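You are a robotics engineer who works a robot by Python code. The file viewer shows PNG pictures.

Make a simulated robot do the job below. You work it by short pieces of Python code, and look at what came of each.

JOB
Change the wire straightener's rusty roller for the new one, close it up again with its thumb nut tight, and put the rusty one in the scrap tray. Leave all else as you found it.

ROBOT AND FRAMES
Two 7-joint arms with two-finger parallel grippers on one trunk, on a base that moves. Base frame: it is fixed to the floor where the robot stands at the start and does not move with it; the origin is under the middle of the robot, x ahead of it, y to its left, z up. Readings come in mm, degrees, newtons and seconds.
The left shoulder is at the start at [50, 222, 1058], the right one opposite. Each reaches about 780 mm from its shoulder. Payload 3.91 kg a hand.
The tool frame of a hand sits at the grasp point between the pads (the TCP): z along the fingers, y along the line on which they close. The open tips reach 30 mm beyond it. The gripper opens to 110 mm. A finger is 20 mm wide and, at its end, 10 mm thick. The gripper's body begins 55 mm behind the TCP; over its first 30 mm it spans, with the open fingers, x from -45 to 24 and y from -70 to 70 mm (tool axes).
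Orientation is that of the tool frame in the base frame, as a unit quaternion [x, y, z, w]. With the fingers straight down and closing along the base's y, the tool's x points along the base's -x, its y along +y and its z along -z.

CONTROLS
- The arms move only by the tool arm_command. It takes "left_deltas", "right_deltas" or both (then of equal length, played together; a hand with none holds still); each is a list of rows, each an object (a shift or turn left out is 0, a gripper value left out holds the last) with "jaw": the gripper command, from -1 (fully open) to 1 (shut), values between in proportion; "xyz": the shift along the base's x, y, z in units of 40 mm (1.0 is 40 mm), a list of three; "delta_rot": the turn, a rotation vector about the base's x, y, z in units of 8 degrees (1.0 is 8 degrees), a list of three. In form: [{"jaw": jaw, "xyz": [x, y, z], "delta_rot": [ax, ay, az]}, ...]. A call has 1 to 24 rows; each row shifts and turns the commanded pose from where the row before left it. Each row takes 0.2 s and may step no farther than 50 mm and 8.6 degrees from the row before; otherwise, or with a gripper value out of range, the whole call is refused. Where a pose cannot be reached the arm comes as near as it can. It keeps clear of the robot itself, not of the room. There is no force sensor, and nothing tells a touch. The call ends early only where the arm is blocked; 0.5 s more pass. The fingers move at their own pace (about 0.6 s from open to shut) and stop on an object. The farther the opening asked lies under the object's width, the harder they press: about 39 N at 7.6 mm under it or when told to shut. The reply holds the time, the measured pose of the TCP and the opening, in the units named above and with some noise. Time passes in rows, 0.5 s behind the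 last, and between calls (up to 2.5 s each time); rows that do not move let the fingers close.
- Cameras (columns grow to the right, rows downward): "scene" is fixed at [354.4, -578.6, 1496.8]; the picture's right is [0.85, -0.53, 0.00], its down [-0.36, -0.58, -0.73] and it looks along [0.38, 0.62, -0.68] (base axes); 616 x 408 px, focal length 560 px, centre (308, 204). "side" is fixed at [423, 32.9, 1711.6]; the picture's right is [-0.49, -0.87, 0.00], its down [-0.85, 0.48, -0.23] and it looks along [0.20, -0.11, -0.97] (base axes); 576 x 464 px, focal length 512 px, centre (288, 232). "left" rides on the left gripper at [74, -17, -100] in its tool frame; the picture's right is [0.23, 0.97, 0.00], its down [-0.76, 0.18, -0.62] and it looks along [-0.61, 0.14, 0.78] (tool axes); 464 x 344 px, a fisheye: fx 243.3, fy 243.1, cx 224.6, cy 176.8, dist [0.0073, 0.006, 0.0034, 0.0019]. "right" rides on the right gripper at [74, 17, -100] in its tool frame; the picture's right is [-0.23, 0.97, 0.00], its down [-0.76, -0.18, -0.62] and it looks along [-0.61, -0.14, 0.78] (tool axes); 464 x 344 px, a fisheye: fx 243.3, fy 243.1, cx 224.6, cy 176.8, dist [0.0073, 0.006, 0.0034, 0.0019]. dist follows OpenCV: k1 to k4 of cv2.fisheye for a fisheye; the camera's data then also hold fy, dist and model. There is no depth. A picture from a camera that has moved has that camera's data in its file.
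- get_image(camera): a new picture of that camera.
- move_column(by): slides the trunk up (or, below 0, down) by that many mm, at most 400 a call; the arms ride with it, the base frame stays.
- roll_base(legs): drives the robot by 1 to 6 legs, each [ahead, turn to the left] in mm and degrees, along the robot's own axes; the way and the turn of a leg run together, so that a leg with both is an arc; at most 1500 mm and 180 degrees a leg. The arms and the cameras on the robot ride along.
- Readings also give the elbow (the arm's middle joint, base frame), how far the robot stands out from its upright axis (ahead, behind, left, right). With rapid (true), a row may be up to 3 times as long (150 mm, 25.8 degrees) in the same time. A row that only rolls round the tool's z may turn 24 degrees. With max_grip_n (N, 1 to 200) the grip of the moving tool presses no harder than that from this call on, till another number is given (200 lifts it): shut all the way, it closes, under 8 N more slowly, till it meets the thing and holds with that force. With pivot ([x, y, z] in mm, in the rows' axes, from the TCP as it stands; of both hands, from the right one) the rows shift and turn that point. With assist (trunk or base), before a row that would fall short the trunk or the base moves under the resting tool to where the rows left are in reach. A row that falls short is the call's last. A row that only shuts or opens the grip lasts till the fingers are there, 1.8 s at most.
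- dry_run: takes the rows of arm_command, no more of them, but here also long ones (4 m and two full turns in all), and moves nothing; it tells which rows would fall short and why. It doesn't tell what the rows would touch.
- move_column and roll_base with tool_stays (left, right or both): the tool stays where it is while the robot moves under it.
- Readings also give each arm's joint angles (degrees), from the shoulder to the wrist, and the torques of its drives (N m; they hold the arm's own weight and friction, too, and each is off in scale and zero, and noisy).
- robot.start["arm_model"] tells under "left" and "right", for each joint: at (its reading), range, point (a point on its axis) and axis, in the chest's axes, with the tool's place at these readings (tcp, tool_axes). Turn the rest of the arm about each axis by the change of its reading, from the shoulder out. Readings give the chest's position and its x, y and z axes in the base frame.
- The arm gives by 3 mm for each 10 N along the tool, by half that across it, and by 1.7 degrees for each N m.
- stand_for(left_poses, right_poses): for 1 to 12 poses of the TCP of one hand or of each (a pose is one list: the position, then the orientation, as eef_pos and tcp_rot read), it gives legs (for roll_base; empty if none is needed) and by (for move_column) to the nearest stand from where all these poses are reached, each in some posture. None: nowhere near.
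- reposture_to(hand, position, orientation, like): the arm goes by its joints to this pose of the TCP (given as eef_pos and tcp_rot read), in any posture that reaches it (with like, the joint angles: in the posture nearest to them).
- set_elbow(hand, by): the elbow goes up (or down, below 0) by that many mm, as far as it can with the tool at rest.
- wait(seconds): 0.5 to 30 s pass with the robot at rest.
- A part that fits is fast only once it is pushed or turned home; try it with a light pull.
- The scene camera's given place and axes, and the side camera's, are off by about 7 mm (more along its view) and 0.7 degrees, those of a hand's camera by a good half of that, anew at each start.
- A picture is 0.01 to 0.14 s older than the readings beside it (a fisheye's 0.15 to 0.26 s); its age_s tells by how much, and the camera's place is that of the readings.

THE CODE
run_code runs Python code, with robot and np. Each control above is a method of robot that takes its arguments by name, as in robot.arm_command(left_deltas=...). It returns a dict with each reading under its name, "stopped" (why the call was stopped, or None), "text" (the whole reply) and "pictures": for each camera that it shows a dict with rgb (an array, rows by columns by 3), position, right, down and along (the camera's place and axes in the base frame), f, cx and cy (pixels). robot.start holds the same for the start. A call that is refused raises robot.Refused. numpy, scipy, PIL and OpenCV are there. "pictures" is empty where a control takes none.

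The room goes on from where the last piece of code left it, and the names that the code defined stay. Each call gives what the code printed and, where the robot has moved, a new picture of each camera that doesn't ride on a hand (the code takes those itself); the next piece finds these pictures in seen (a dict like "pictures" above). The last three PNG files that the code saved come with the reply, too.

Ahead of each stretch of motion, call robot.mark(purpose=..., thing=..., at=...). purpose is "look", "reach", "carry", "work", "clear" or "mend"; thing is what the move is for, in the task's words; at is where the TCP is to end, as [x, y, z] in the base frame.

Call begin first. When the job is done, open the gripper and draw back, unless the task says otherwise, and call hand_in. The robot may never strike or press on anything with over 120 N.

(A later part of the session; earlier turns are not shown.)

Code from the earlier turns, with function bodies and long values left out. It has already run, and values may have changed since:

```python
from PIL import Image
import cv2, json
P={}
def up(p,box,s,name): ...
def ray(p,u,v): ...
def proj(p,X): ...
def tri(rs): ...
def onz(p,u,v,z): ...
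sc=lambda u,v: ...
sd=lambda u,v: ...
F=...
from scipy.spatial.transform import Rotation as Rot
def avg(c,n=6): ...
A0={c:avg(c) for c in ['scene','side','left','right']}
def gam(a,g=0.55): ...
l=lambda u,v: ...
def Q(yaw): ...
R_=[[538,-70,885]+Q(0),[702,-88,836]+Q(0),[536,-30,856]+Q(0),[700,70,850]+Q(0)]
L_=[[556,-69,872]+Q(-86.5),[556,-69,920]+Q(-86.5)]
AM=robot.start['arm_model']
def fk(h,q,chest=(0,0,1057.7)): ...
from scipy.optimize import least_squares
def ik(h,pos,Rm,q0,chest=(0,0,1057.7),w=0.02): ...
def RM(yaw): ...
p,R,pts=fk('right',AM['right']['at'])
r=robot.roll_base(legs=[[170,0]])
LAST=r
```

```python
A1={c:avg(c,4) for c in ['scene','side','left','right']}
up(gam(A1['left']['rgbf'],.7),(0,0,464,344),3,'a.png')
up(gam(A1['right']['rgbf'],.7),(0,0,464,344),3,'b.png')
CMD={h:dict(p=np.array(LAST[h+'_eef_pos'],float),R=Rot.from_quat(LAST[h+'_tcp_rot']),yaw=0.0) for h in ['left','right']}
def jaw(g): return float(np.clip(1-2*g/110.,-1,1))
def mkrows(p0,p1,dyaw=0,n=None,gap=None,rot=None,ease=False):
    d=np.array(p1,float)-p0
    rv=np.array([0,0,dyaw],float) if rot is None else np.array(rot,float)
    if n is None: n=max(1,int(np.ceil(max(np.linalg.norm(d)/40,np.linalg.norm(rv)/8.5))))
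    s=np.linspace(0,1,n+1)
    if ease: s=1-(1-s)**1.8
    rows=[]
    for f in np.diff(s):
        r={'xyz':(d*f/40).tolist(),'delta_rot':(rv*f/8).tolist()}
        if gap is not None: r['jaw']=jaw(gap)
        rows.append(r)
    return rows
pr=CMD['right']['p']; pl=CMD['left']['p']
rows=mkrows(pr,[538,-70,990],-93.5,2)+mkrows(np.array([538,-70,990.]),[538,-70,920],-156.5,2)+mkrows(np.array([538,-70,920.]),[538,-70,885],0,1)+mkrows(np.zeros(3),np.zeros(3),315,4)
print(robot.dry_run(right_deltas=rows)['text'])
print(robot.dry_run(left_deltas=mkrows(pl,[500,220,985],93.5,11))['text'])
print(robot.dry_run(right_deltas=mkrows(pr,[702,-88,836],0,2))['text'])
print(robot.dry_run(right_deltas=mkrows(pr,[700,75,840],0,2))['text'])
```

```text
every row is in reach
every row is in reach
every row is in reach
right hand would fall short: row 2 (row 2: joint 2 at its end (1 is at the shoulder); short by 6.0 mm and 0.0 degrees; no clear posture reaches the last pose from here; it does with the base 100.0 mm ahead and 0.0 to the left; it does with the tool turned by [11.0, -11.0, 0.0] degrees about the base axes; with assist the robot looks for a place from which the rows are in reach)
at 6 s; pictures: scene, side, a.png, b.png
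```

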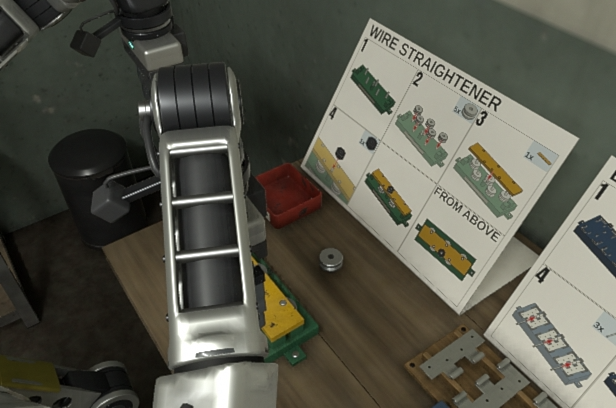

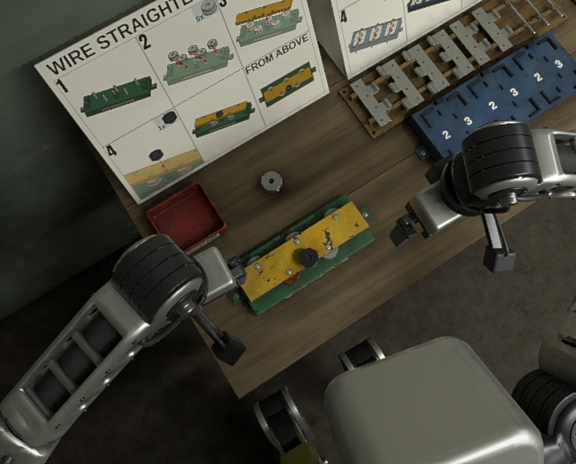

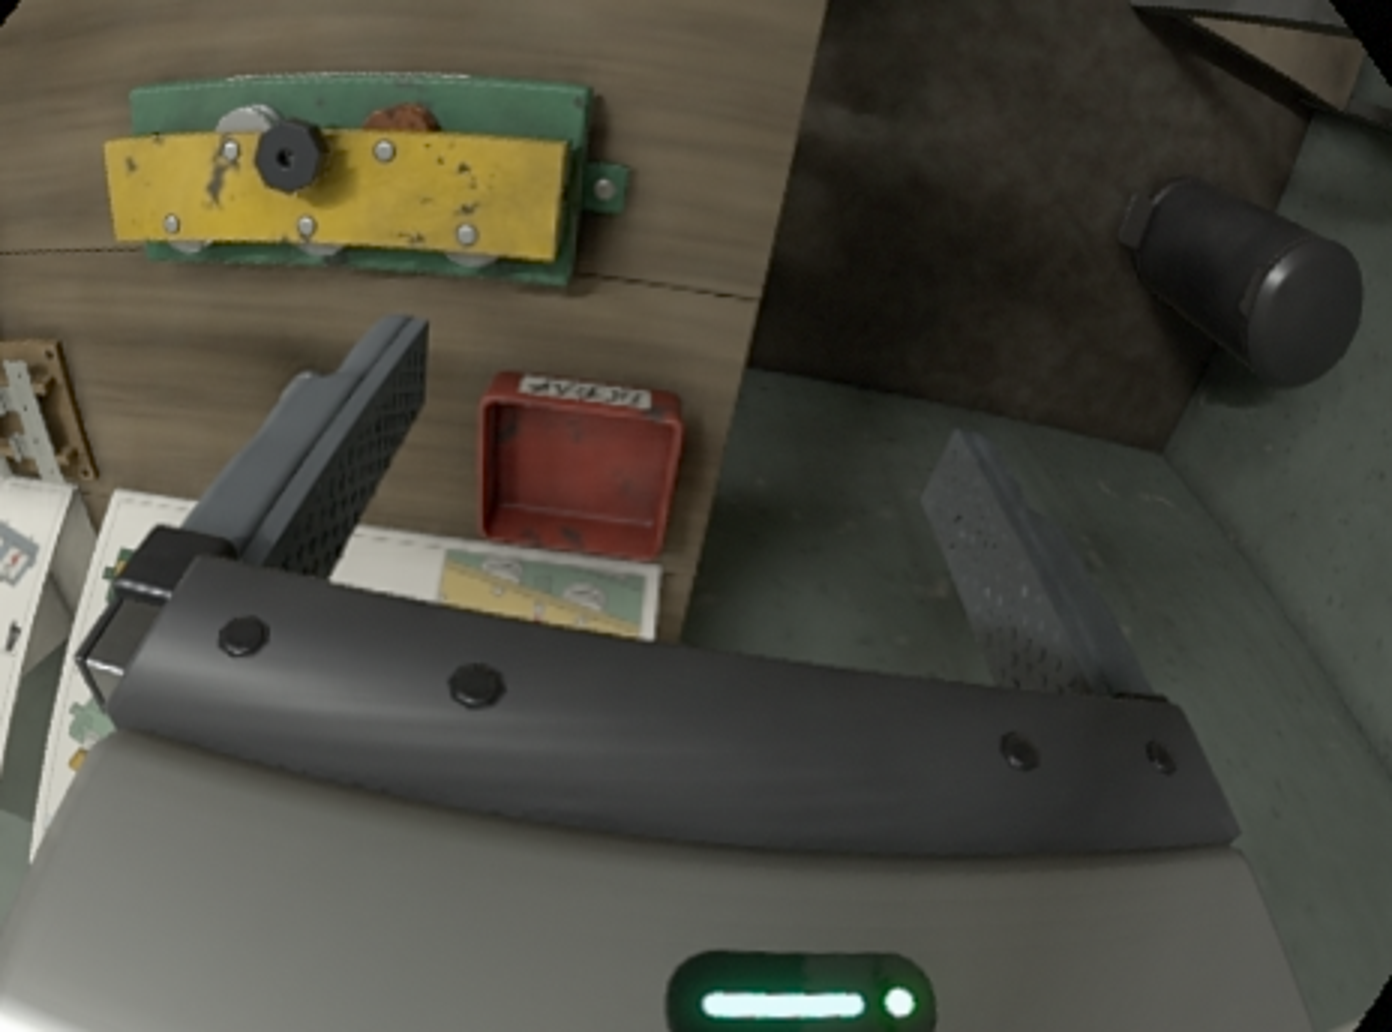

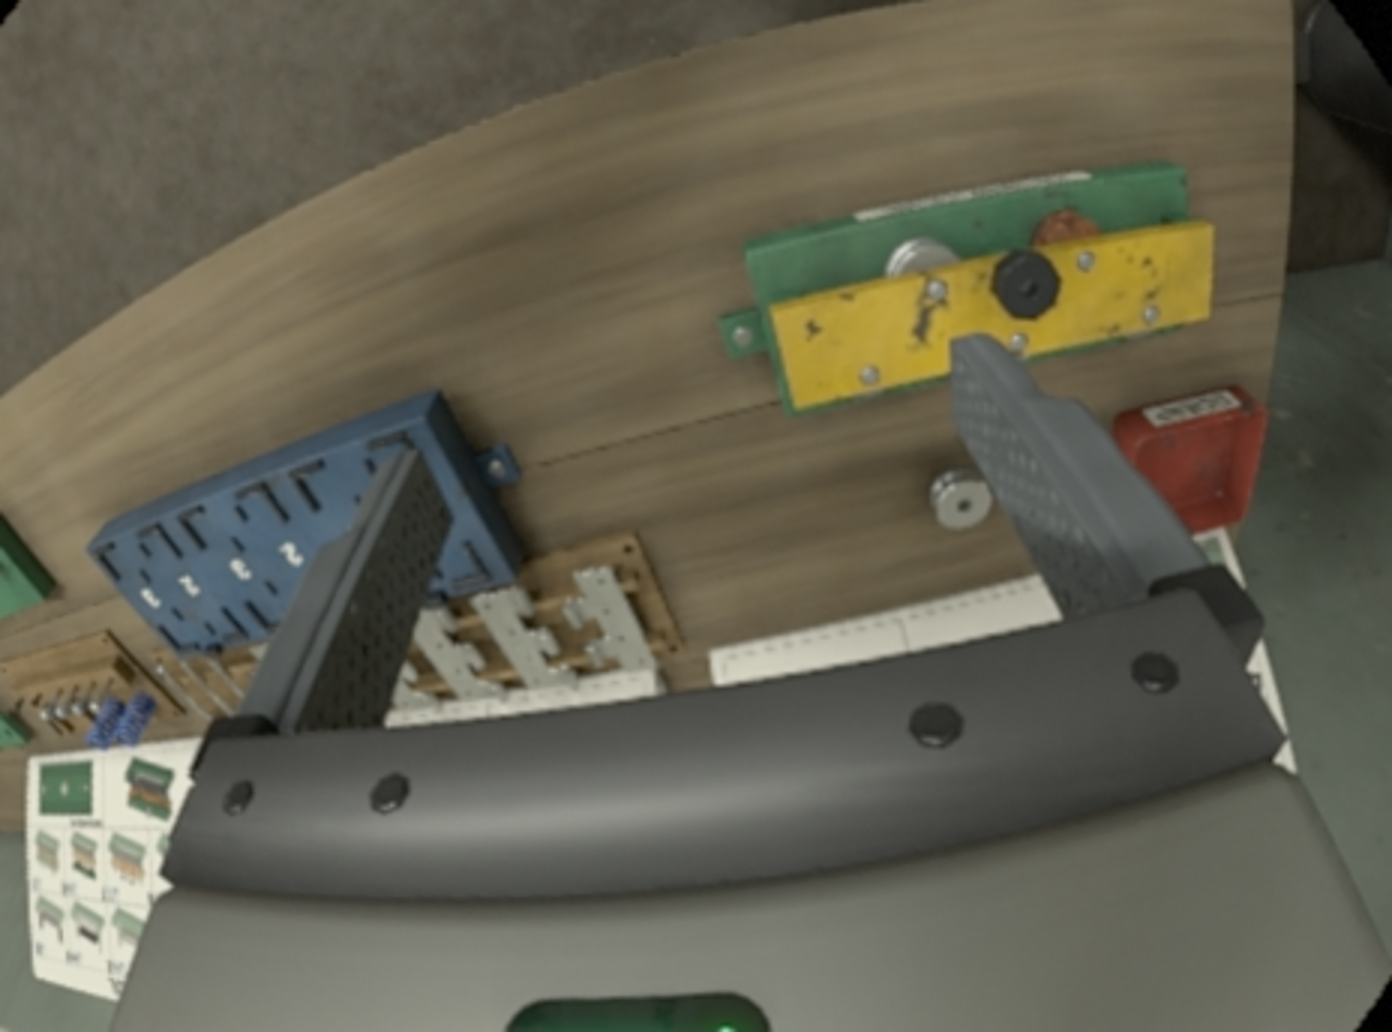

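```python
LOG=[]
def show(r,hs=('right',)):
    for h in hs:
        R=Rot.from_quat(r[h+'_tcp_rot']); e=(R*Rot.from_quat([0,1,0,0]).inv()).as_euler('zyx',degrees=True)
        print(h,'t',r['time'],'pos',r[h+'_eef_pos'],'cmd',CMD[h]['p'].round(1),'yaw/ry/rx',e.round(2),'cyaw',round(CMD[h]['yaw'],1),'gap',r[h+'_finger_gap'])
        print('   q',r[h+'_joint angles'],'tau',r[h+'_joint torques'],'chest',r['chest position'],'stopped',r['stopped'])
def run(left=None,right=None,quiet=False,**kw):
    global LAST
    a={}
    if left is not None: a['left_deltas']=left
    if right is not None: a['right_deltas']=right
    r=robot.arm_command(**a,**kw)
    hs=[]
    for h,rows in (('left',left),('right',right)):
        if rows is None: continue
        hs.append(h)
        for w in rows:
            CMD[h]['p']=CMD[h]['p']+40*np.array(w.get('xyz',[0,0,0]))
            rv=8*np.array(w.get('delta_rot',[0,0,0]),float)
            CMD[h]['R']=Rot.from_rotvec(rv,degrees=True)*CMD[h]['R']; CMD[h]['yaw']+=rv[2]
    LAST=r; LOG.append({k:v for k,v in r.items() if k!='pictures'})
    if not quiet: show(r,hs)
    if r['stopped']: print(r['text'])
    return r
robot.mark(purpose="reach",thing="thumb nut",at=[538,-70,885])
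r=run(left=mkrows(CMD['left']['p'],[500,240,985],93.5,11,gap=80),right=mkrows(CMD['right']['p'],[538,-70,990],-93.5,11,gap=80))
print(r['text']); print(r['pictures'].keys())
```

```text
left t 8.6 pos [499.6, 238.8, 986.3] cmd [500. 240. 985.] yaw/ry/rx [93.3 -0.2 -0.1] cyaw 93.5 gap 80.2
   q [117.8, 60.8, -98.4, 119.0, -70.6, 97.3, -28.1] tau [8.15, -2.61, 4.5, -2.0, 0.02, -0.07, 0.07] chest [139.8, 0.2, 1059.0] stopped None
right t 8.6 pos [538.9, -69.5, 991.1] cmd [538. -70. 990.] yaw/ry/rx [-93.6   0.2   0.1] cyaw -93.5 gap 80.1
   q [115.0, 27.0, -97.2, 101.5, -67.2, 90.0, -13.4] tau [10.71, 0.72, 6.18, -1.88, -0.12, -0.03, 0.0] chest [139.8, 0.2, 1059.0] stopped None
time: 8.6
left_eef_pos: [499.6, 238.8, 986.3]
left_tcp_rot: [0.727, -0.686, 0.002, -0.001]
left_finger_gap: 80.2
left_joint angles: [117.8, 60.8, -98.4, 119.0, -70.6, 97.3, -28.1]
left_joint torques: [8.15, -2.61, 4.5, -2.0, 0.02, -0.07, 0.07]
left_elbow: [334.3, 471.8, 1133.2]
right_eef_pos: [538.9, -69.5, 991.1]
right_tcp_rot: [0.729, 0.685, -0.001, -0.002]
right_finger_gap: 80.1
right_joint angles: [115.0, 27.0, -97.2, 101.5, -67.2, 90.0, -13.4]
right_joint torques: [10.71, 0.72, 6.18, -1.88, -0.12, -0.03, 0.0]
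right_elbow: [438.5, -339.0, 1176.6]
left joints allow a turn about the tool's z of: [140.0, -200.0]
right joints allow a turn about the tool's z of: [210.0, -160.0]
trunk travel left (down, up): [-300.0, 182.0]
robot x, y, heading: [140.4, -1.6, -0.2]
stands out: [458.0, 293.0, 536.0, 398.0]
chest position: [139.8, 0.2, 1059.0]
chest axes: [[1.0, -0.0016, 0.0], [0.0016, 1.0, 0.0001], [0.0, -0.0001, 1.0]]
dict_keys([])
at 9 s; pictures: scene, side
```

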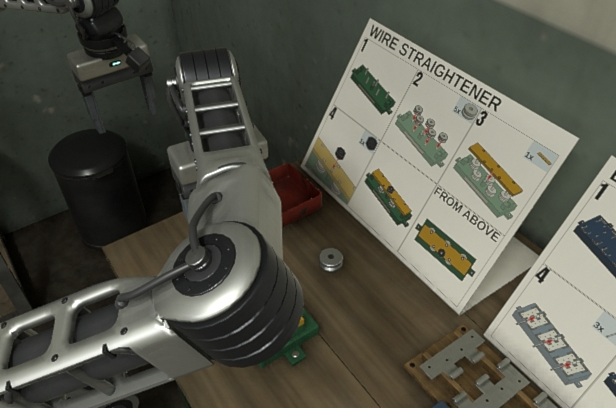

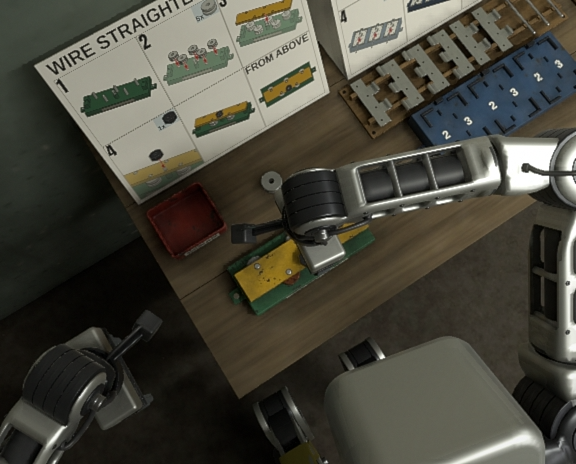

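```python
A2={c:avg(c,4) for c in ['side','left','right']}
up(gam(A2['right']['rgbf'],.7),(0,0,464,344),3,'a.png')
up(gam(A2['left']['rgbf'],.7),(0,0,464,344),2,'b.png')
print({k:v for k,v in A2['right'].items() if k in('position','right','down','along','age_s')})
print(repr(A2['right']['right'].tolist()))
```

```text
{'position': array([ 562.2,    1.3, 1090.3]), 'right': array([ 1. , -0.3, -0. ]), 'down': array([-0.2, -0.7,  0.6]), 'along': array([-0.2, -0.6, -0.8]), 'age_s': 0.234}
[0.9578, -0.2875, -0.001]
at 9 s; pictures: a.png, b.png
```

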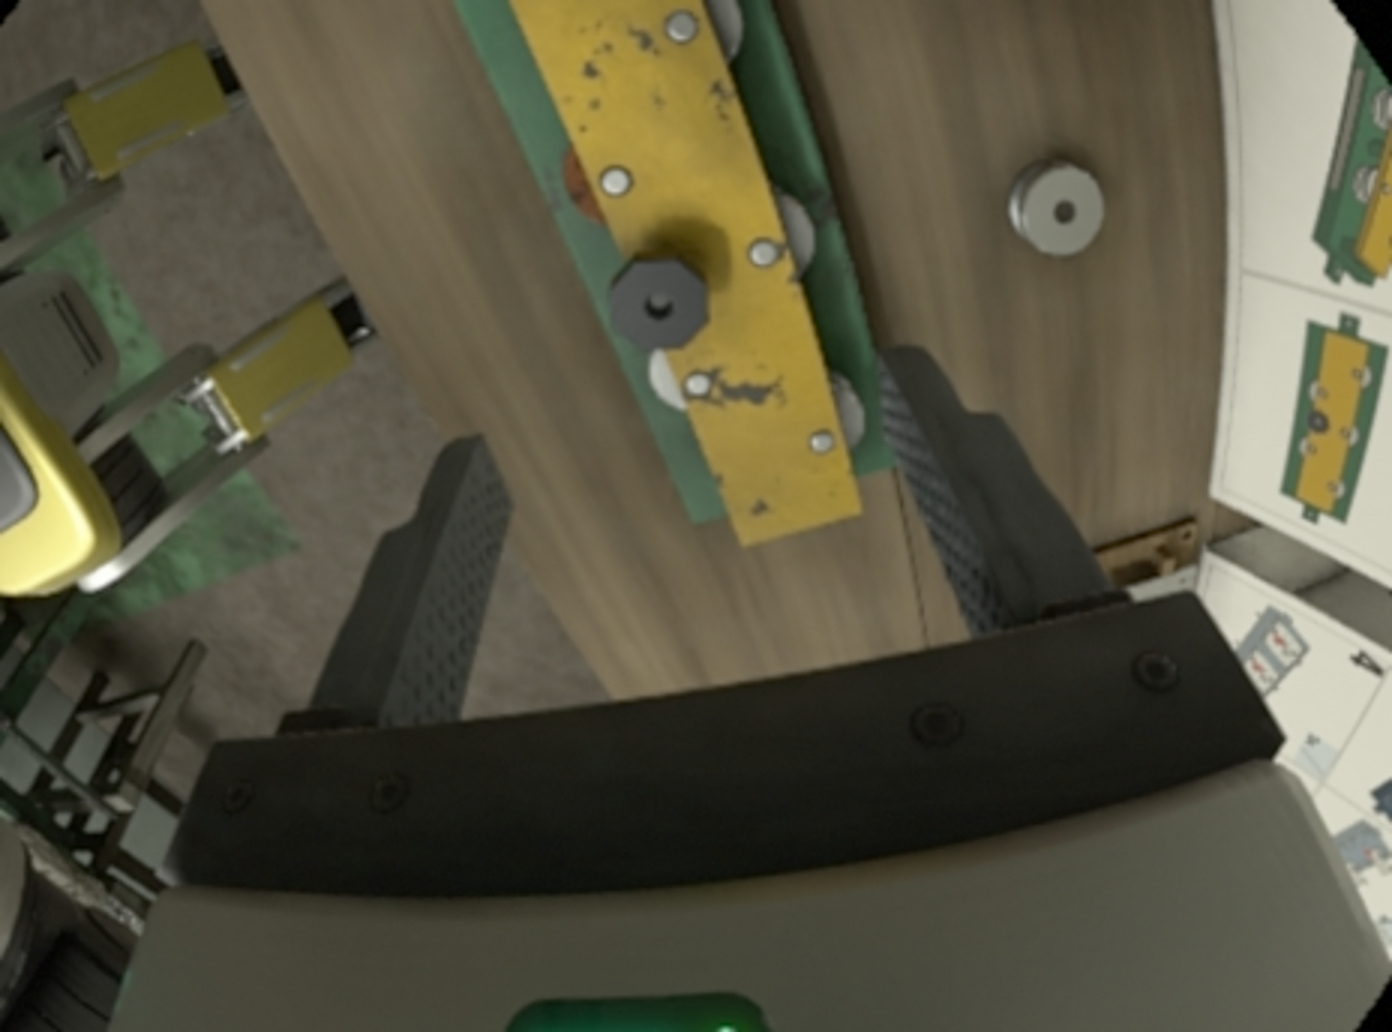

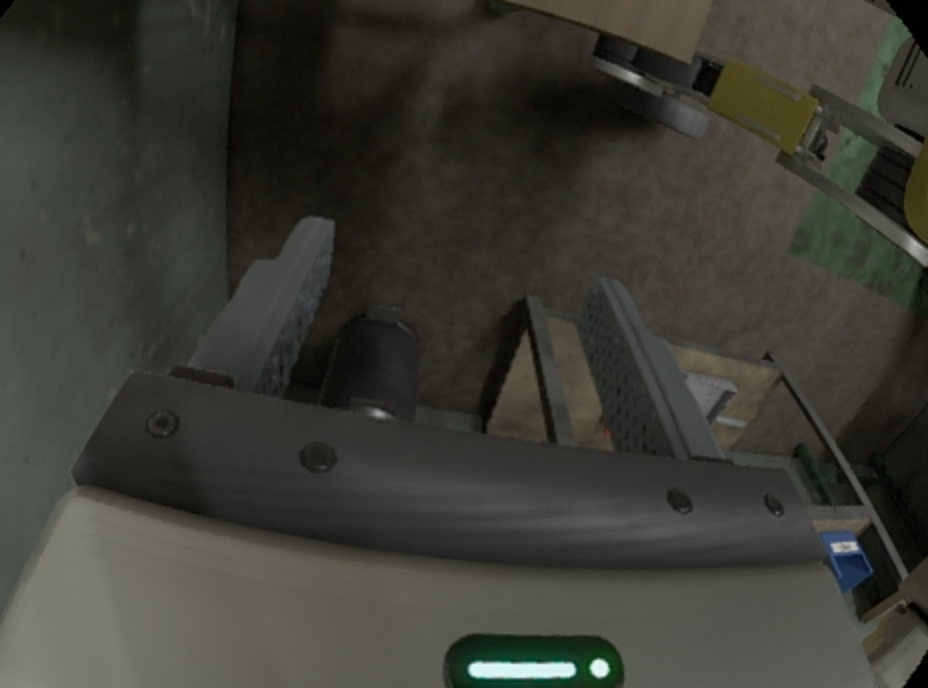

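```python
r=run(right=mkrows(CMD['right']['p'],[538,-70,950],-76.5,9,gap=70))
```

```text
right t 10.9 pos [537.9, -70.2, 950.3] cmd [538. -70. 950.] yaw/ry/rx [-170.4    0.1    0.1] cyaw -170.0 gap 69.9
   q [119.8, 25.8, -109.7, 104.7, -65.1, 78.3, 62.0] tau [10.49, -0.02, 5.24, -2.24, -0.11, -0.04, 0.0] chest [138.8, 0.8, 1058.9] stopped None
at 11 s; pictures: scene, side
```

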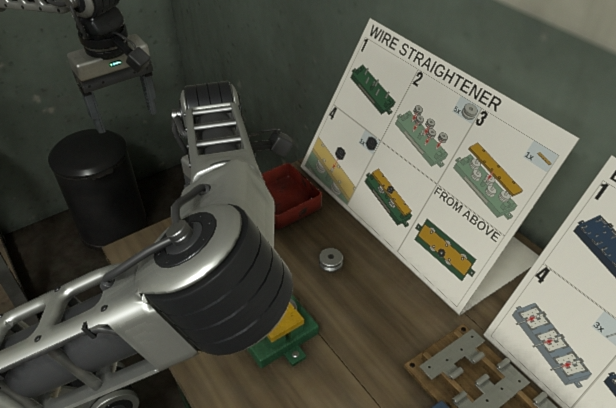

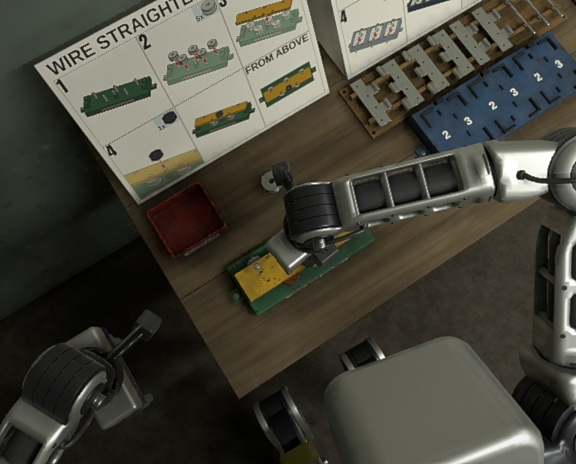

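```python
A3={c:avg(c,4) for c in ['side','right']}
up(gam(A3['right']['rgbf'],.7),(0,0,464,344),3,'a.png')
```

```text
at 11 s; pictures: a.png
```

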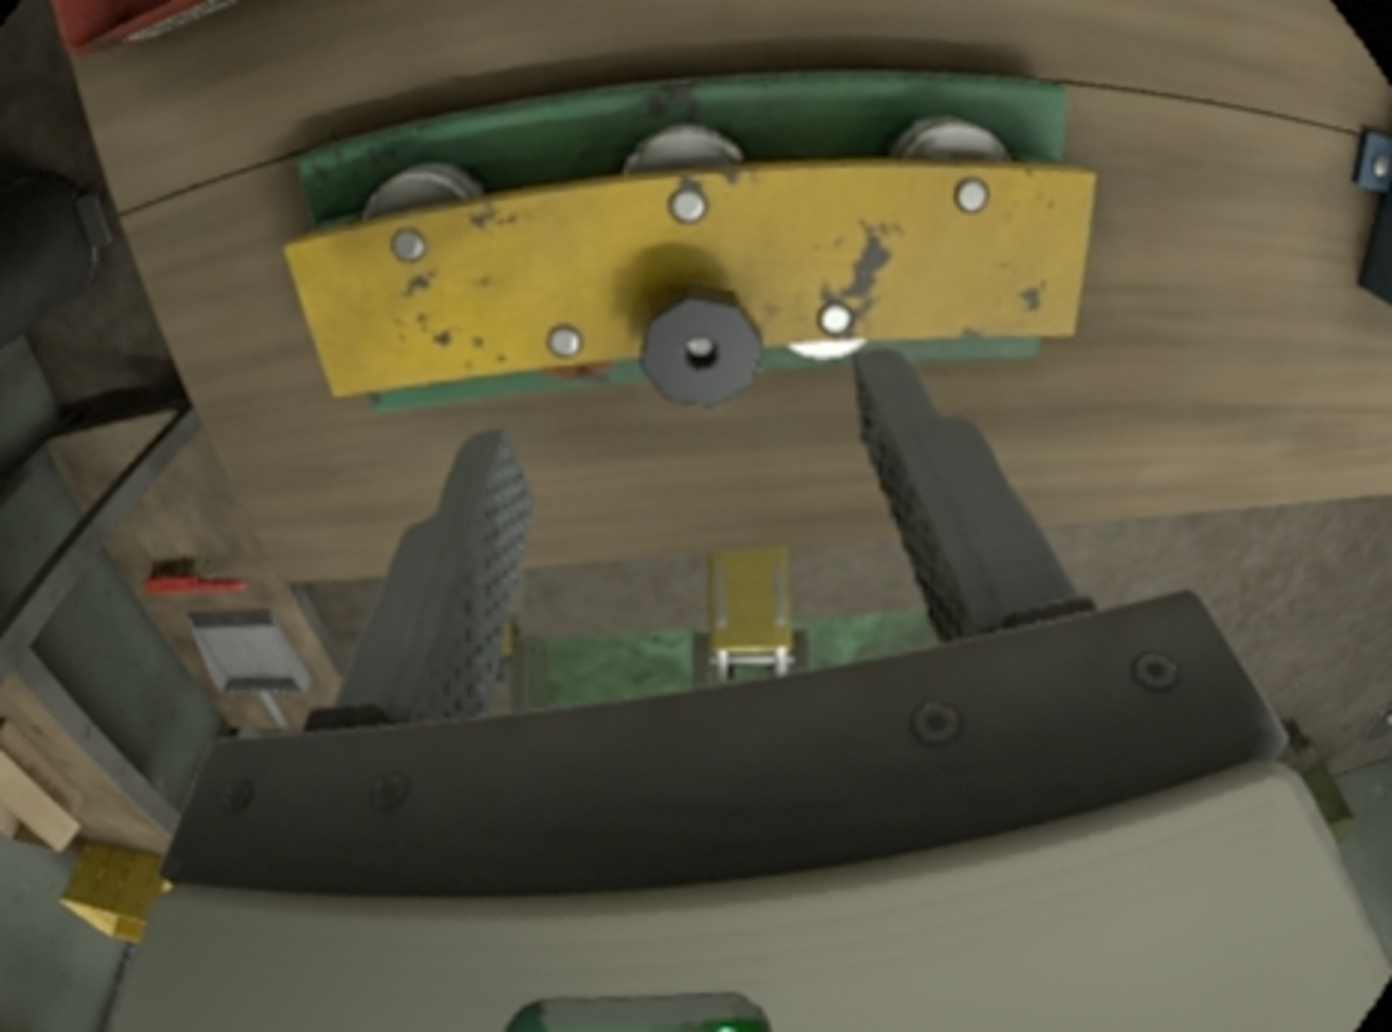

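```python
np.set_printoptions(precision=2,suppress=True,linewidth=150)
def s3(u,v): return (u/3-.5,v/3-.5)
OBS={} # (view,cam)->dict
VIEWS={'A0scene':(A0['scene'],'scene'),'A0side':(A0['side'],'side'),'A0left':(A0['left'],'left'),'A0right':(A0['right'],'right'),'A1left':(A1['left'],'left'),'A1right':(A1['right'],'right'),'A2right':(A2['right'],'right'),'A3right':(A3['right'],'right')}
OBS['A0scene']={k:sc(*a) for k,(a,b) in F.items() if not k.startswith('tray') and not k.startswith('b')}
OBS['A0side']={k:sd(*b) for k,(a,b) in F.items() if not k.startswith('tray') and not k.startswith('b')}
d3=lambda d:{k:s3(*v) for k,v in d.items()}
OBS['A0left']=d3({'pinFL':(446,481),'pinFR':(198,449),'pinNR':(241,402),'cFL':(519,500),'cNL':(523,409),'cNR':(133,376),'cFR':(151,456)})
OBS['A0right']=d3({'pinFR':(884,578),'pinNR':(943,517),'cNR':(807,528),'cFR':(824,601),'screwR':(778,533)})
OBS['A1left']=d3({'pinFL':(466,234),'pinFM':(306,226),'pinFR':(171,223),'pinNL':(385,150),'pinNR':(231,150),'nut':(286,158),'cFL':(555,260),'cNL':(566,143),'cNR':(105,142),'cFR':(116,240)})
OBS['A1right']=d3({'pinFL':(1150,314),'pinFM':(1018,341),'pinFR':(869,375),'pinNL':(1086,260),'pinNR':(936,289),'nut':(1029,288),'cFL':(1209,318),'cNL':(1213,226),'cNR':(772,309),'cFR':(796,408),'screwR':(742,335),'new':(963,506)})
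OBS['A2right']=d3({'pinFL':(681,26),'pinFM':(764,253),'pinFR':(821,441),'pinNL':(616,181),'pinNR':(698,384),'nut':(658,306),'cNR':(743,546),'cFR':(861,513),'new':(1065,212)})
OBS['A3right']=d3({'pinFL':(408,245),'pinFM':(688,204),'pinFR':(971,195),'pinNL':(565,341),'pinNR':(835,318),'nut':(701,352),'cFL':(285,247),'cNL':(335,396),'cNR':(1074,334),'cFR':(1095,175)})
def corr(p,c6,v6=None):
    B=np.array([p['right'],p['down'],p['along']]).T
    U,_,Vt=np.linalg.svd(B);B=U@Vt
    q=dict(p); pos=p['position']+B@c6[:3]; B2=B@Rot.from_rotvec(np.radians(c6[3:6])).as_matrix()
    if v6 is not None:
        pos=pos+v6[:3]; B2=Rot.from_rotvec(np.radians(v6[3:])).as_matrix()@B2
    q['position']=pos;q['right'],q['down'],q['along']=B2.T
    return q
CAMS=['scene','side','left','right']
def ba(X0,sig=0.35,extra=None,verbose=True):
    names=sorted({k for o in OBS.values() for k in o}); vs=list(OBS)
    def unpack(x):
        C={c:x[6*i:6*i+6] for i,c in enumerate(CAMS)}; o=24
        V={v:x[o+6*i:o+6*i+6] for i,v in enumerate(vs)}; o+=6*len(vs)
        X={n:x[o+3*i:o+3*i+3] for i,n in enumerate(names)}
        return C,V,X
    def f(x):
        C,V,X=unpack(x); res=[]
        for v in vs:
            p,c=VIEWS[v]; q=corr(p,C[c],V[v]); ks=list(OBS[v])
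            res.append(((proj(q,[X[k] for k in ks])-np.array([OBS[v][k] for k in ks]))/sig).ravel())
            s=(0.01,0.001) if c in('scene','side') else ((1.5,0.15) if v.startswith('A0') else (0.4,0.08))
            res.append(V[v]/np.repeat(s,3))
        for c in CAMS: res.append(C[c]/(np.array([4,4,7,.45,.45,.45])*(1 if c in('scene','side') else .6)))
        if extra: res.append(extra(C,V,X))
        return np.concatenate(res)
    x0=np.r_[np.zeros(24+6*len(vs)),np.concatenate([X0[n] for n in names])]
    s=least_squares(f,x0,loss='soft_l1',f_scale=2)
    C,V,X=unpack(s.x); cov=np.linalg.inv(s.jac.T@s.jac); Cs,Vs,Xs=unpack(np.sqrt(np.diag(cov)))
    if verbose:
        for c in CAMS: print(c,C[c],Cs[c])
        for n in names: print(n,X[n],Xs[n])
        for v in vs:
            p,c=VIEWS[v]; q=corr(p,C[c],V[v]); ks=list(OBS[v]); e=proj(q,[X[k] for k in ks])-np.array([OBS[v][k] for k in ks])
            print(v,V[v],'rms',np.sqrt((e**2).mean()).round(2),'max',ks[np.argmax(np.abs(e).max(1))],np.abs(e).max().round(2))
    return C,V,X
X0={k:tri([ray(P['scene'],*sc(*a)),ray(P['side'],*sd(*b))])[0] for k,(a,b) in F.items()}
C,V,X=ba(X0)
def cam(v): p,c=VIEWS[v]; return corr(p,C[c],V.get(v))
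def ortho(q,z,xr,yr,s=5,g=0.7):
    xs=np.arange(xr[1],xr[0],-1/s); ys=np.arange(yr[1],yr[0],-1/s)
    G=np.stack([*np.meshgrid(xs,ys,indexing='ij'),np.full((len(xs),len(ys)),z)],-1)
    uv=proj(q,G).astype(np.float32)
    return gam(cv2.remap(q['rgbf'].astype(np.float32),uv[...,0],uv[...,1],cv2.INTER_CUBIC),g)
n=X['nut']
ims=[ortho(cam(v),n[2],(n[0]-30,n[0]+30),(n[1]-30,n[1]+30),8,.55) for v in ['A1left','A2right','A3right']]
Image.fromarray(np.hstack([i[:480,:480] for i in ims])).save('a.png')
```

```text
scene [-2.72  0.88 -4.04 -0.45 -0.03 -0.22] [2.94 3.22 3.47 0.22 0.2  0.21]
side [ 3.91 -0.27 -1.72 -0.38  0.37  0.03] [3.71 3.32 3.57 0.22 0.24 0.2 ]
left [-1.65  2.05  2.75 -0.09 -0.58  0.18] [1.58 1.78 2.24 0.23 0.26 0.17]
right [-2.14 -1.11  0.45 -0.27  0.16 -0.21] [0.82 1.65 1.86 0.17 0.15 0.15]
cFL [568.27  46.66 847.2 ] [0.72 0.94 2.81]
cFR [ 581.91 -193.69  850.49] [0.56 0.55 2.73]
cNL [514.57  43.47 846.65] [0.7  0.92 2.8 ]
cNR [ 528.94 -197.51  848.52] [0.51 0.53 2.69]
new [693.33 -93.88 816.96] [0.98 0.72 3.01]
nut [530.14 -77.07 867.63] [0.46 0.49 2.64]
pinFL [562.25   5.29 848.26] [0.61 0.73 2.77]
pinFM [567.15 -75.2  848.81] [0.5  0.51 2.72]
pinFR [ 571.38 -154.75  849.95] [0.49 0.47 2.7 ]
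pinNL [527.41 -37.08 848.49] [0.51 0.59 2.72]
pinNR [ 532.26 -117.35  849.68] [0.44 0.45 2.68]
screwR [ 556.02 -213.47  809.93] [0.71 0.61 3.  ]
A0scene [-0.  0.  0. -0.  0.  0.] rms 0.35 max cNL 0.94
A0side [-0. -0.  0. -0.  0. -0.] rms 0.22 max cNL 0.51
A0left [ 0.42  0.94  1.21 -0.02 -0.04 -0.06] rms 0.66 max cNL 2.11
A0right [ 0.86 -0.73  0.49 -0.07 -0.05 -0.01] rms 0.74 max cNR 2.26
A1left [ 0.03 -0.09 -0.07 -0.01  0.   -0.02] rms 0.19 max cFL 0.44
A1right [ 0.15  0.12  0.28  0.05 -0.06  0.  ] rms 0.28 max pinFL 0.47
A2right [-0.35  0.2  -0.04  0.03  0.05 -0.22] rms 0.28 max cNR 0.76
A3right [ 0.1  -0.21 -0.3  -0.   -0.03  0.5 ] rms 0.27 max cFR 0.7
at 11 s; pictures: a.png
```

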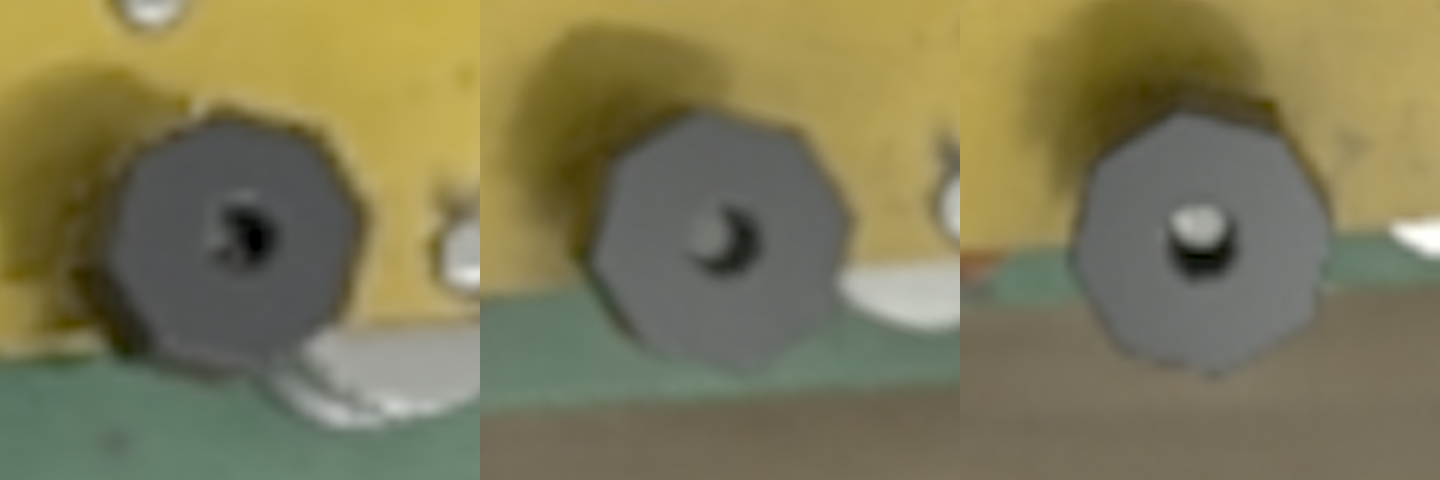

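```python
from PIL import ImageDraw
NOM={'right':dict(position=np.array([74,17,-100.])),'left':dict(position=np.array([74,-17,-100.]))}
# exact camera place in tool frame from readings
def camtool(p,rd,h):
    R=Rot.from_quat(rd[h+'_tcp_rot']).as_matrix(); t=np.array(rd[h+'_eef_pos'])
    q={k:p[k] for k in ['f','fy','cx','cy','dist']}
    q['position']=R.T@(p['position']-t)
    for k in ['right','down','along']: q[k]=R.T@p[k]
    return q
for p,rd,h in [(A0['right'],robot.start,'right'),(A2['right'],LOG[0],'right'),(A3['right'],LOG[1],'right'),(A0['left'],robot.start,'left'),(A2['left'],LOG[0],'left')]:
    q=camtool(p,rd,h); print(h,q['position'],np.round(q['right'],4).tolist(),np.round(q['along'],4).tolist())
CT={'right':camtool(A0['right'],robot.start,'right'),'left':camtool(A0['left'],robot.start,'left')}
def crop(p,c,w,s,pts=None,g=.55,lines=None):
    x0,y0=int(round(c[0]-w)),int(round(c[1]-w))
    M=np.array([[1/s,0,x0-.5+.5/s],[0,1/s,y0-.5+.5/s]])
    a=cv2.warpAffine(p['rgbf'].astype(np.float32),M,(2*w*s,2*w*s),flags=cv2.INTER_CUBIC|cv2.WARP_INVERSE_MAP)
    im=Image.fromarray(gam(a,g)); d=ImageDraw.Draw(im)
    T=lambda u:((u[0]-x0+.5)*s-.5,(u[1]-y0+.5)*s-.5)
    if pts is not None:
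        for u in pts: x,y=T(u); d.ellipse([x-2,y-2,x+2,y+2],fill=(255,0,0))
    for L in lines or []: d.line([T(u) for u in L],fill=(255,0,0),width=1)
    d.text((2,2),f'{x0},{y0}',fill=(255,255,0))
    return np.array(im)
rows=[]
for sg in (-1,1):
    row=[]
    for p,g in [(A1['right'],109.9),(A2['right'],80.1),(A3['right'],69.9)]:
        q=corr(CT['right'],C['right']); y=sg*g/2
        pts=proj(q,[[10,y,30],[-10,y,30],[10,y+sg*10,30],[10,y,10],[-10,y,10]])
        row.append(crop(p,pts[:2].mean(0),26,9,pts))
    rows.append(np.hstack(row))
Image.fromarray(np.vstack(rows)).save('a.png')
```

```text
right [ 73.6  16.9 -97.7] [-0.2279, 0.9737, -0.0015] [-0.607, -0.1408, 0.7822]
right [ 72.24  18.43 -99.19] [-0.2274, 0.9738, -0.0035] [-0.6074, -0.139, 0.7821]
right [ 72.97  18.8  -99.47] [-0.2275, 0.9738, 0.0015] [-0.6067, -0.1429, 0.782]
left [  74.2   -18.2  -100.34] [0.2282, 0.9736, 0.0034] [-0.6059, 0.1392, 0.7832]
left [  74.07  -17.57 -100.51] [0.228, 0.9737, -0.0004] [-0.6061, 0.1423, 0.7826]
at 11 s; pictures: a.png
```

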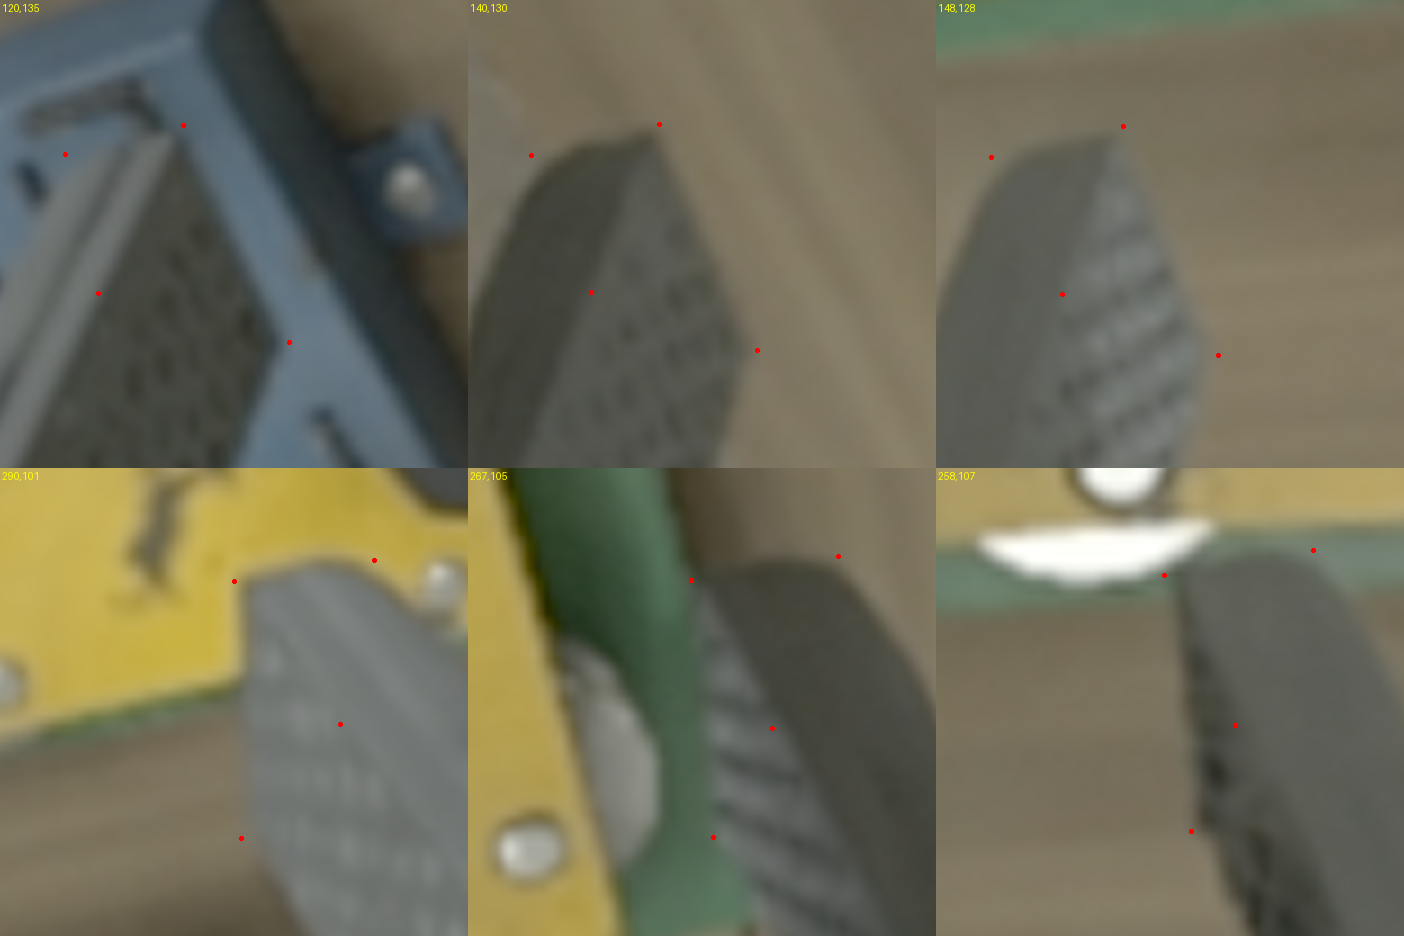

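```python
for h,sg in (('right',1),('left',-1)):
    al=np.array([-0.6068,-0.1410*sg,0.7823]); al/=np.linalg.norm(al)
    ri=np.array([-0.2278*sg,0.9737,0.]); ri-=al*(ri@al); ri/=np.linalg.norm(ri)
    CT[h].update(position=np.array([74,17*sg,-100.]),along=al,right=ri,down=np.cross(al,ri))
def Bm(p):
    B=np.array([p['right'],p['down'],p['along']]).T; U,_,Vt=np.linalg.svd(B); return U@Vt
def tool_from_pic(p,h):
    R=Bm(p)@Bm(CT[h]).T; return p['position']-R@CT[h]['position'],Rot.from_matrix(R)
def toolpose(p,h,rd,cmd=None):
    t,R=tool_from_pic(p,h); ts=[t,np.array(rd[h+'_eef_pos'])]; Rs=[R,Rot.from_quat(rd[h+'_tcp_rot'])]
    if cmd is not None: ts.append(np.array(cmd[0],float)); Rs.append(cmd[1])
    return np.mean(ts,0),Rot.concatenate(Rs).mean()
def handcam(h,t,R,c6,v6=None):
    q=corr(CT[h],c6); R=R.as_matrix()
    if v6 is not None: t=t+v6[:3]; R=Rot.from_rotvec(np.radians(v6[3:])).as_matrix()@R
    q['position']=R@q['position']+t
    for k in ['right','down','along']: q[k]=R@q[k]
    return q
rollrd={'left_eef_pos':[529.8,100.3,1066.8],'left_tcp_rot':[0,1,.001,0],'right_eef_pos':[472.3,-227.6,1069.3],'right_tcp_rot':[.001,1,0,0]}
TP={}
for v,rd,cmd in [('A0left',robot.start,None),('A0right',robot.start,None),('A1left',rollrd,None),('A1right',rollrd,None),('A2right',LOG[0],([538,-70,990],Rot.from_quat(Q(-93.5)))),('A3right',LOG[1],([538,-70,950],Rot.from_quat(Q(-170))))]:
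    p,h=VIEWS[v]; TP[v]=toolpose(p,h,rd,cmd); t,R=tool_from_pic(p,h)
    print(v,t,rd[h+'_eef_pos'],(R*Rot.from_quat([0,1,0,0]).inv()).as_euler('zyx',degrees=True))
cr=lambda o,u,v:(o[0]+(u+.5)/9-.5,o[1]+(v+.5)/9-.5)
FING={'right':[((10,-1,109.9),cr((120,135),172,135)),((-10,-1,109.9),cr((120,135),280,342)),((10,-1,80.1),cr((140,130),187,133)),((-10,-1,80.1),cr((140,130),278,345)),((10,-1,69.9),cr((148,128),186,134)),((-10,-1,69.9),cr((148,128),271,352)),
((10,1,109.9),cr((290,101),241,114)),((-10,1,109.9),cr((290,101),245,367)),((10,1,80.1),cr((267,105),231,109)),((-10,1,80.1),cr((267,105),246,364)),((10,1,69.9),cr((258,107),237,105)),((-10,1,69.9),cr((258,107),262,359))],'left':[]}
LEVEL=[['pinFL','pinFM','pinFR','pinNL','pinNR'],['cFL','cFR','cNL','cNR']]
def getcam(v,C,V):
    p,c=VIEWS[v]
    q=corr(p,C[c]) if c in('scene','side') else handcam(c,*TP[v],C[c],V.get(v))
    q['rgbf']=p['rgbf']; return q
def ba(X0,sig=0.35,verbose=True):
    names=sorted({k for o in OBS.values() for k in o}); vs=list(OBS); hv=[v for v in vs if v in TP]
    def unpack(x):
        C={c:x[6*i:6*i+6] for i,c in enumerate(CAMS)}; C['g']=x[24:25]; o=25
        V={v:x[o+6*i:o+6*i+6] for i,v in enumerate(hv)}; o+=6*len(hv)
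        return C,V,{n:x[o+3*i:o+3*i+3] for i,n in enumerate(names)}
    def f(x):
        C,V,X=unpack(x); res=[]
        for v in vs:
            q=getcam(v,C,V); ks=list(OBS[v])
            res.append(((proj(q,[X[k] for k in ks])-np.array([OBS[v][k] for k in ks]))/(sig*(2 if v in('A0left','A0right') else 1))).ravel())
            if v in V: res.append(V[v]/np.array([.6,.6,.6,.12,.12,.3]))
        for c in CAMS: res.append(C[c]/(np.array([4,4,7,.45,.45,.45])*(1 if c in('scene','side') else .6)))
        res.append(C['g']/0.4)
        for h in FING:
            if FING[h]:
                pts=[[a,s*(g/2+C['g'][0]),30] for (a,s,g),_ in FING[h]]
                res.append(((proj(corr(CT[h],C[h]),pts)-np.array([u for _,u in FING[h]]))/0.6).ravel())
        for L in LEVEL:
            z=np.array([X[k][2] for k in L if k in X]); res.append((z-z.mean())/0.15)
        return np.concatenate(res)
    x0=np.r_[np.zeros(25+6*len(hv)),np.concatenate([X0[n] for n in names])]
    s=least_squares(f,x0,loss='soft_l1',f_scale=2)
    C,V,X=unpack(s.x); cov=np.linalg.inv(s.jac.T@s.jac); Cs,Vs,Xs=unpack(np.sqrt(np.diag(cov)))
    if verbose:
        for c in C: print(c,C[c],Cs[c])
        for n in names: print(n,X[n],Xs[n])
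        for v in vs:
            q=getcam(v,C,V); ks=list(OBS[v]); e=proj(q,[X[k] for k in ks])-np.array([OBS[v][k] for k in ks])
            print(v,V.get(v),'rms',np.sqrt((e**2).mean()).round(2),'max',ks[np.argmax(np.abs(e).max(1))],np.abs(e).max().round(2))
    return C,V,X
C,V,X=ba(X)
cam=lambda v:getcam(v,C,V)
print(corr(CT['right'],C['right'])['position'])
```

```text
A0left [ 390.89   99.17 1067.01] [391.2, 100.6, 1066.8] [ 0.06  0.05 -0.06]
A0right [ 334.13 -227.18 1067.52] [333.7, -227.1, 1069.8] [-0.04 -0.02  0.04]
A1left [ 529.6    99.04 1068.94] [529.8, 100.3, 1066.8] [-0.04 -0.11 -0.  ]
A1right [ 472.73 -228.28 1067.27] [472.3, -227.6, 1069.3] [-0.16 -0.05 -0.04]
A2right [540.46 -71.44 990.3 ] [538.9, -69.5, 991.1] [-93.57   0.09   0.03]
A3right [537.15 -71.91 949.81] [537.9, -70.2, 950.3] [-170.37    0.14    0.23]
scene [-0.27  1.41 -6.66 -0.43 -0.18 -0.06] [2.75 3.17 3.11 0.21 0.19 0.2 ]
side [ 3.31  0.57 -0.28 -0.38  0.34  0.01] [3.6  3.31 3.02 0.22 0.23 0.19]
left [-2.6   1.63  3.83 -0.1  -0.39  0.12] [1.47 1.52 1.73 0.22 0.24 0.2 ]
right [-2.   -1.83  2.   -0.16  0.16 -0.08] [0.41 0.39 0.87 0.15 0.14 0.11]
g [0.67] [0.27]
cFL [567.76  47.6  846.66] [0.67 0.79 1.07]
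cFR [ 582.24 -193.37  846.74] [0.58 0.58 1.07]
cNL [514.41  44.21 846.62] [0.67 0.77 1.07]
cNR [ 529.2  -196.57  846.59] [0.54 0.56 1.07]
new [693.67 -92.84 814.76] [0.89 0.73 1.53]
nut [530.08 -75.73 866.  ] [0.48 0.48 1.03]
pinFL [561.97   6.56 847.2 ] [0.57 0.64 1.05]
pinFM [567.09 -73.78 847.19] [0.5  0.5  1.05]
pinFR [ 571.56 -153.73  847.22] [0.51 0.51 1.04]
pinNL [527.31 -35.79 847.2 ] [0.52 0.54 1.04]
pinNR [ 532.18 -116.14  847.22] [0.47 0.48 1.04]
screwR [ 556.13 -212.55  806.91] [0.74 0.66 1.6 ]
A0scene None rms 0.24 max cNL 0.72
A0side None rms 0.19 max pinNL 0.38
A0left [ 0.19  0.08  0.19 -0.   -0.04 -0.12] rms 0.82 max cNL 2.55
A0right [ 0.13 -0.09  0.09 -0.02 -0.03 -0.07] rms 0.91 max cNR 2.7
A1left [-0.04 -0.2  -0.19 -0.02  0.02 -0.19] rms 0.22 max cFL 0.44
A1right [ 0.02  0.1   0.47  0.07 -0.01  0.  ] rms 0.31 max cFR 0.67
A2right [ 0.11  0.54 -0.27  0.04 -0.01 -0.19] rms 0.17 max nut 0.34
A3right [-0.35 -0.3  -0.28  0.05  0.03  0.93] rms 0.21 max cFR 0.52
[ 74.63  15.1  -97.29]
at 11 s; pictures: none, as the robot has not moved
```

```python
robot.mark(purpose="reach",thing="thumb nut",at=[530,-76,881])
r=run(right=mkrows(CMD['right']['p'],[530.1,-75.7,915],-69.5,9,gap=52))
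```

```text
right t 13.1 pos [529.8, -77.7, 917.5] cmd [530.1 -75.7 915. ] yaw/ry/rx [120.25   0.11  -0.2 ] cyaw -239.5 gap 52.0
   q [124.5, 23.2, -121.0, 108.6, -62.9, 67.4, 130.6] tau [10.66, 0.17, 5.21, -2.82, 0.01, 0.14, -0.05] chest [139.5, -0.0, 1059.3] stopped None
at 13 s; pictures: scene, side
```

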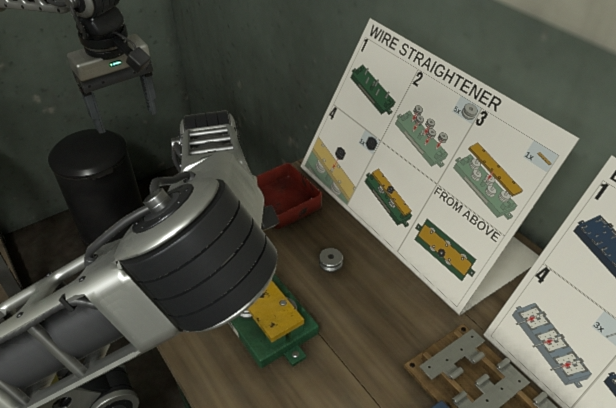

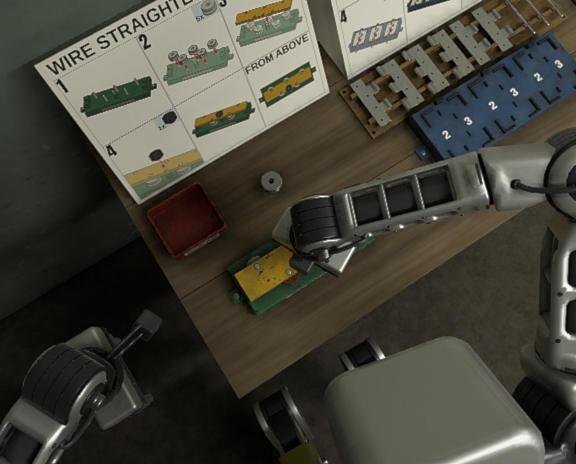

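```python
def snap(name,h,n=4):
    p=avg(h,n); VIEWS[name]=(p,h)
    TP[name]=toolpose(p,h,LAST,(CMD[h]['p'],CMD[h]['R']))
    t,R=tool_from_pic(p,h); print(name,'pic tool',t,(R*Rot.from_quat([0,1,0,0]).inv()).as_euler('zyx',degrees=True),'avg',TP[name][0])
    return p
def overlay(name,keys,fn,g=.7,extra=None):
    q=cam(name); im=Image.fromarray(gam(q['rgbf'],g)).resize((464*3,344*3),Image.BICUBIC); d=ImageDraw.Draw(im)
    for k in keys:
        u=(proj(q,X[k])+.5)*3-.5; d.ellipse([u[0]-2,u[1]-2,u[0]+2,u[1]+2],fill=(255,0,0)); print(k,u.round(0),end='; ')
    im.save(fn)
p=snap('A4right','right')
PINS=['pinFL','pinFM','pinFR','pinNL','pinNR']; CORN=['cFL','cFR','cNL','cNR']
overlay('A4right',PINS+CORN+['nut','new'],'a.png')
```

```text
A4right pic tool [529.86 -77.45 914.78] [120.31   0.1   -0.12] avg [529.92 -76.95 915.76]
pinFL [500. 566.]; pinFM [533. 326.]; pinFR [601.  -5.]; pinNL [645. 485.]; pinNR [724. 204.]; cFL [468. 646.]; cFR [ 607. -186.]; cNL [619. 672.]; cNR [ 860. -120.]; nut [680. 392.]; new [169. 148.];
at 13 s; pictures: a.png
```

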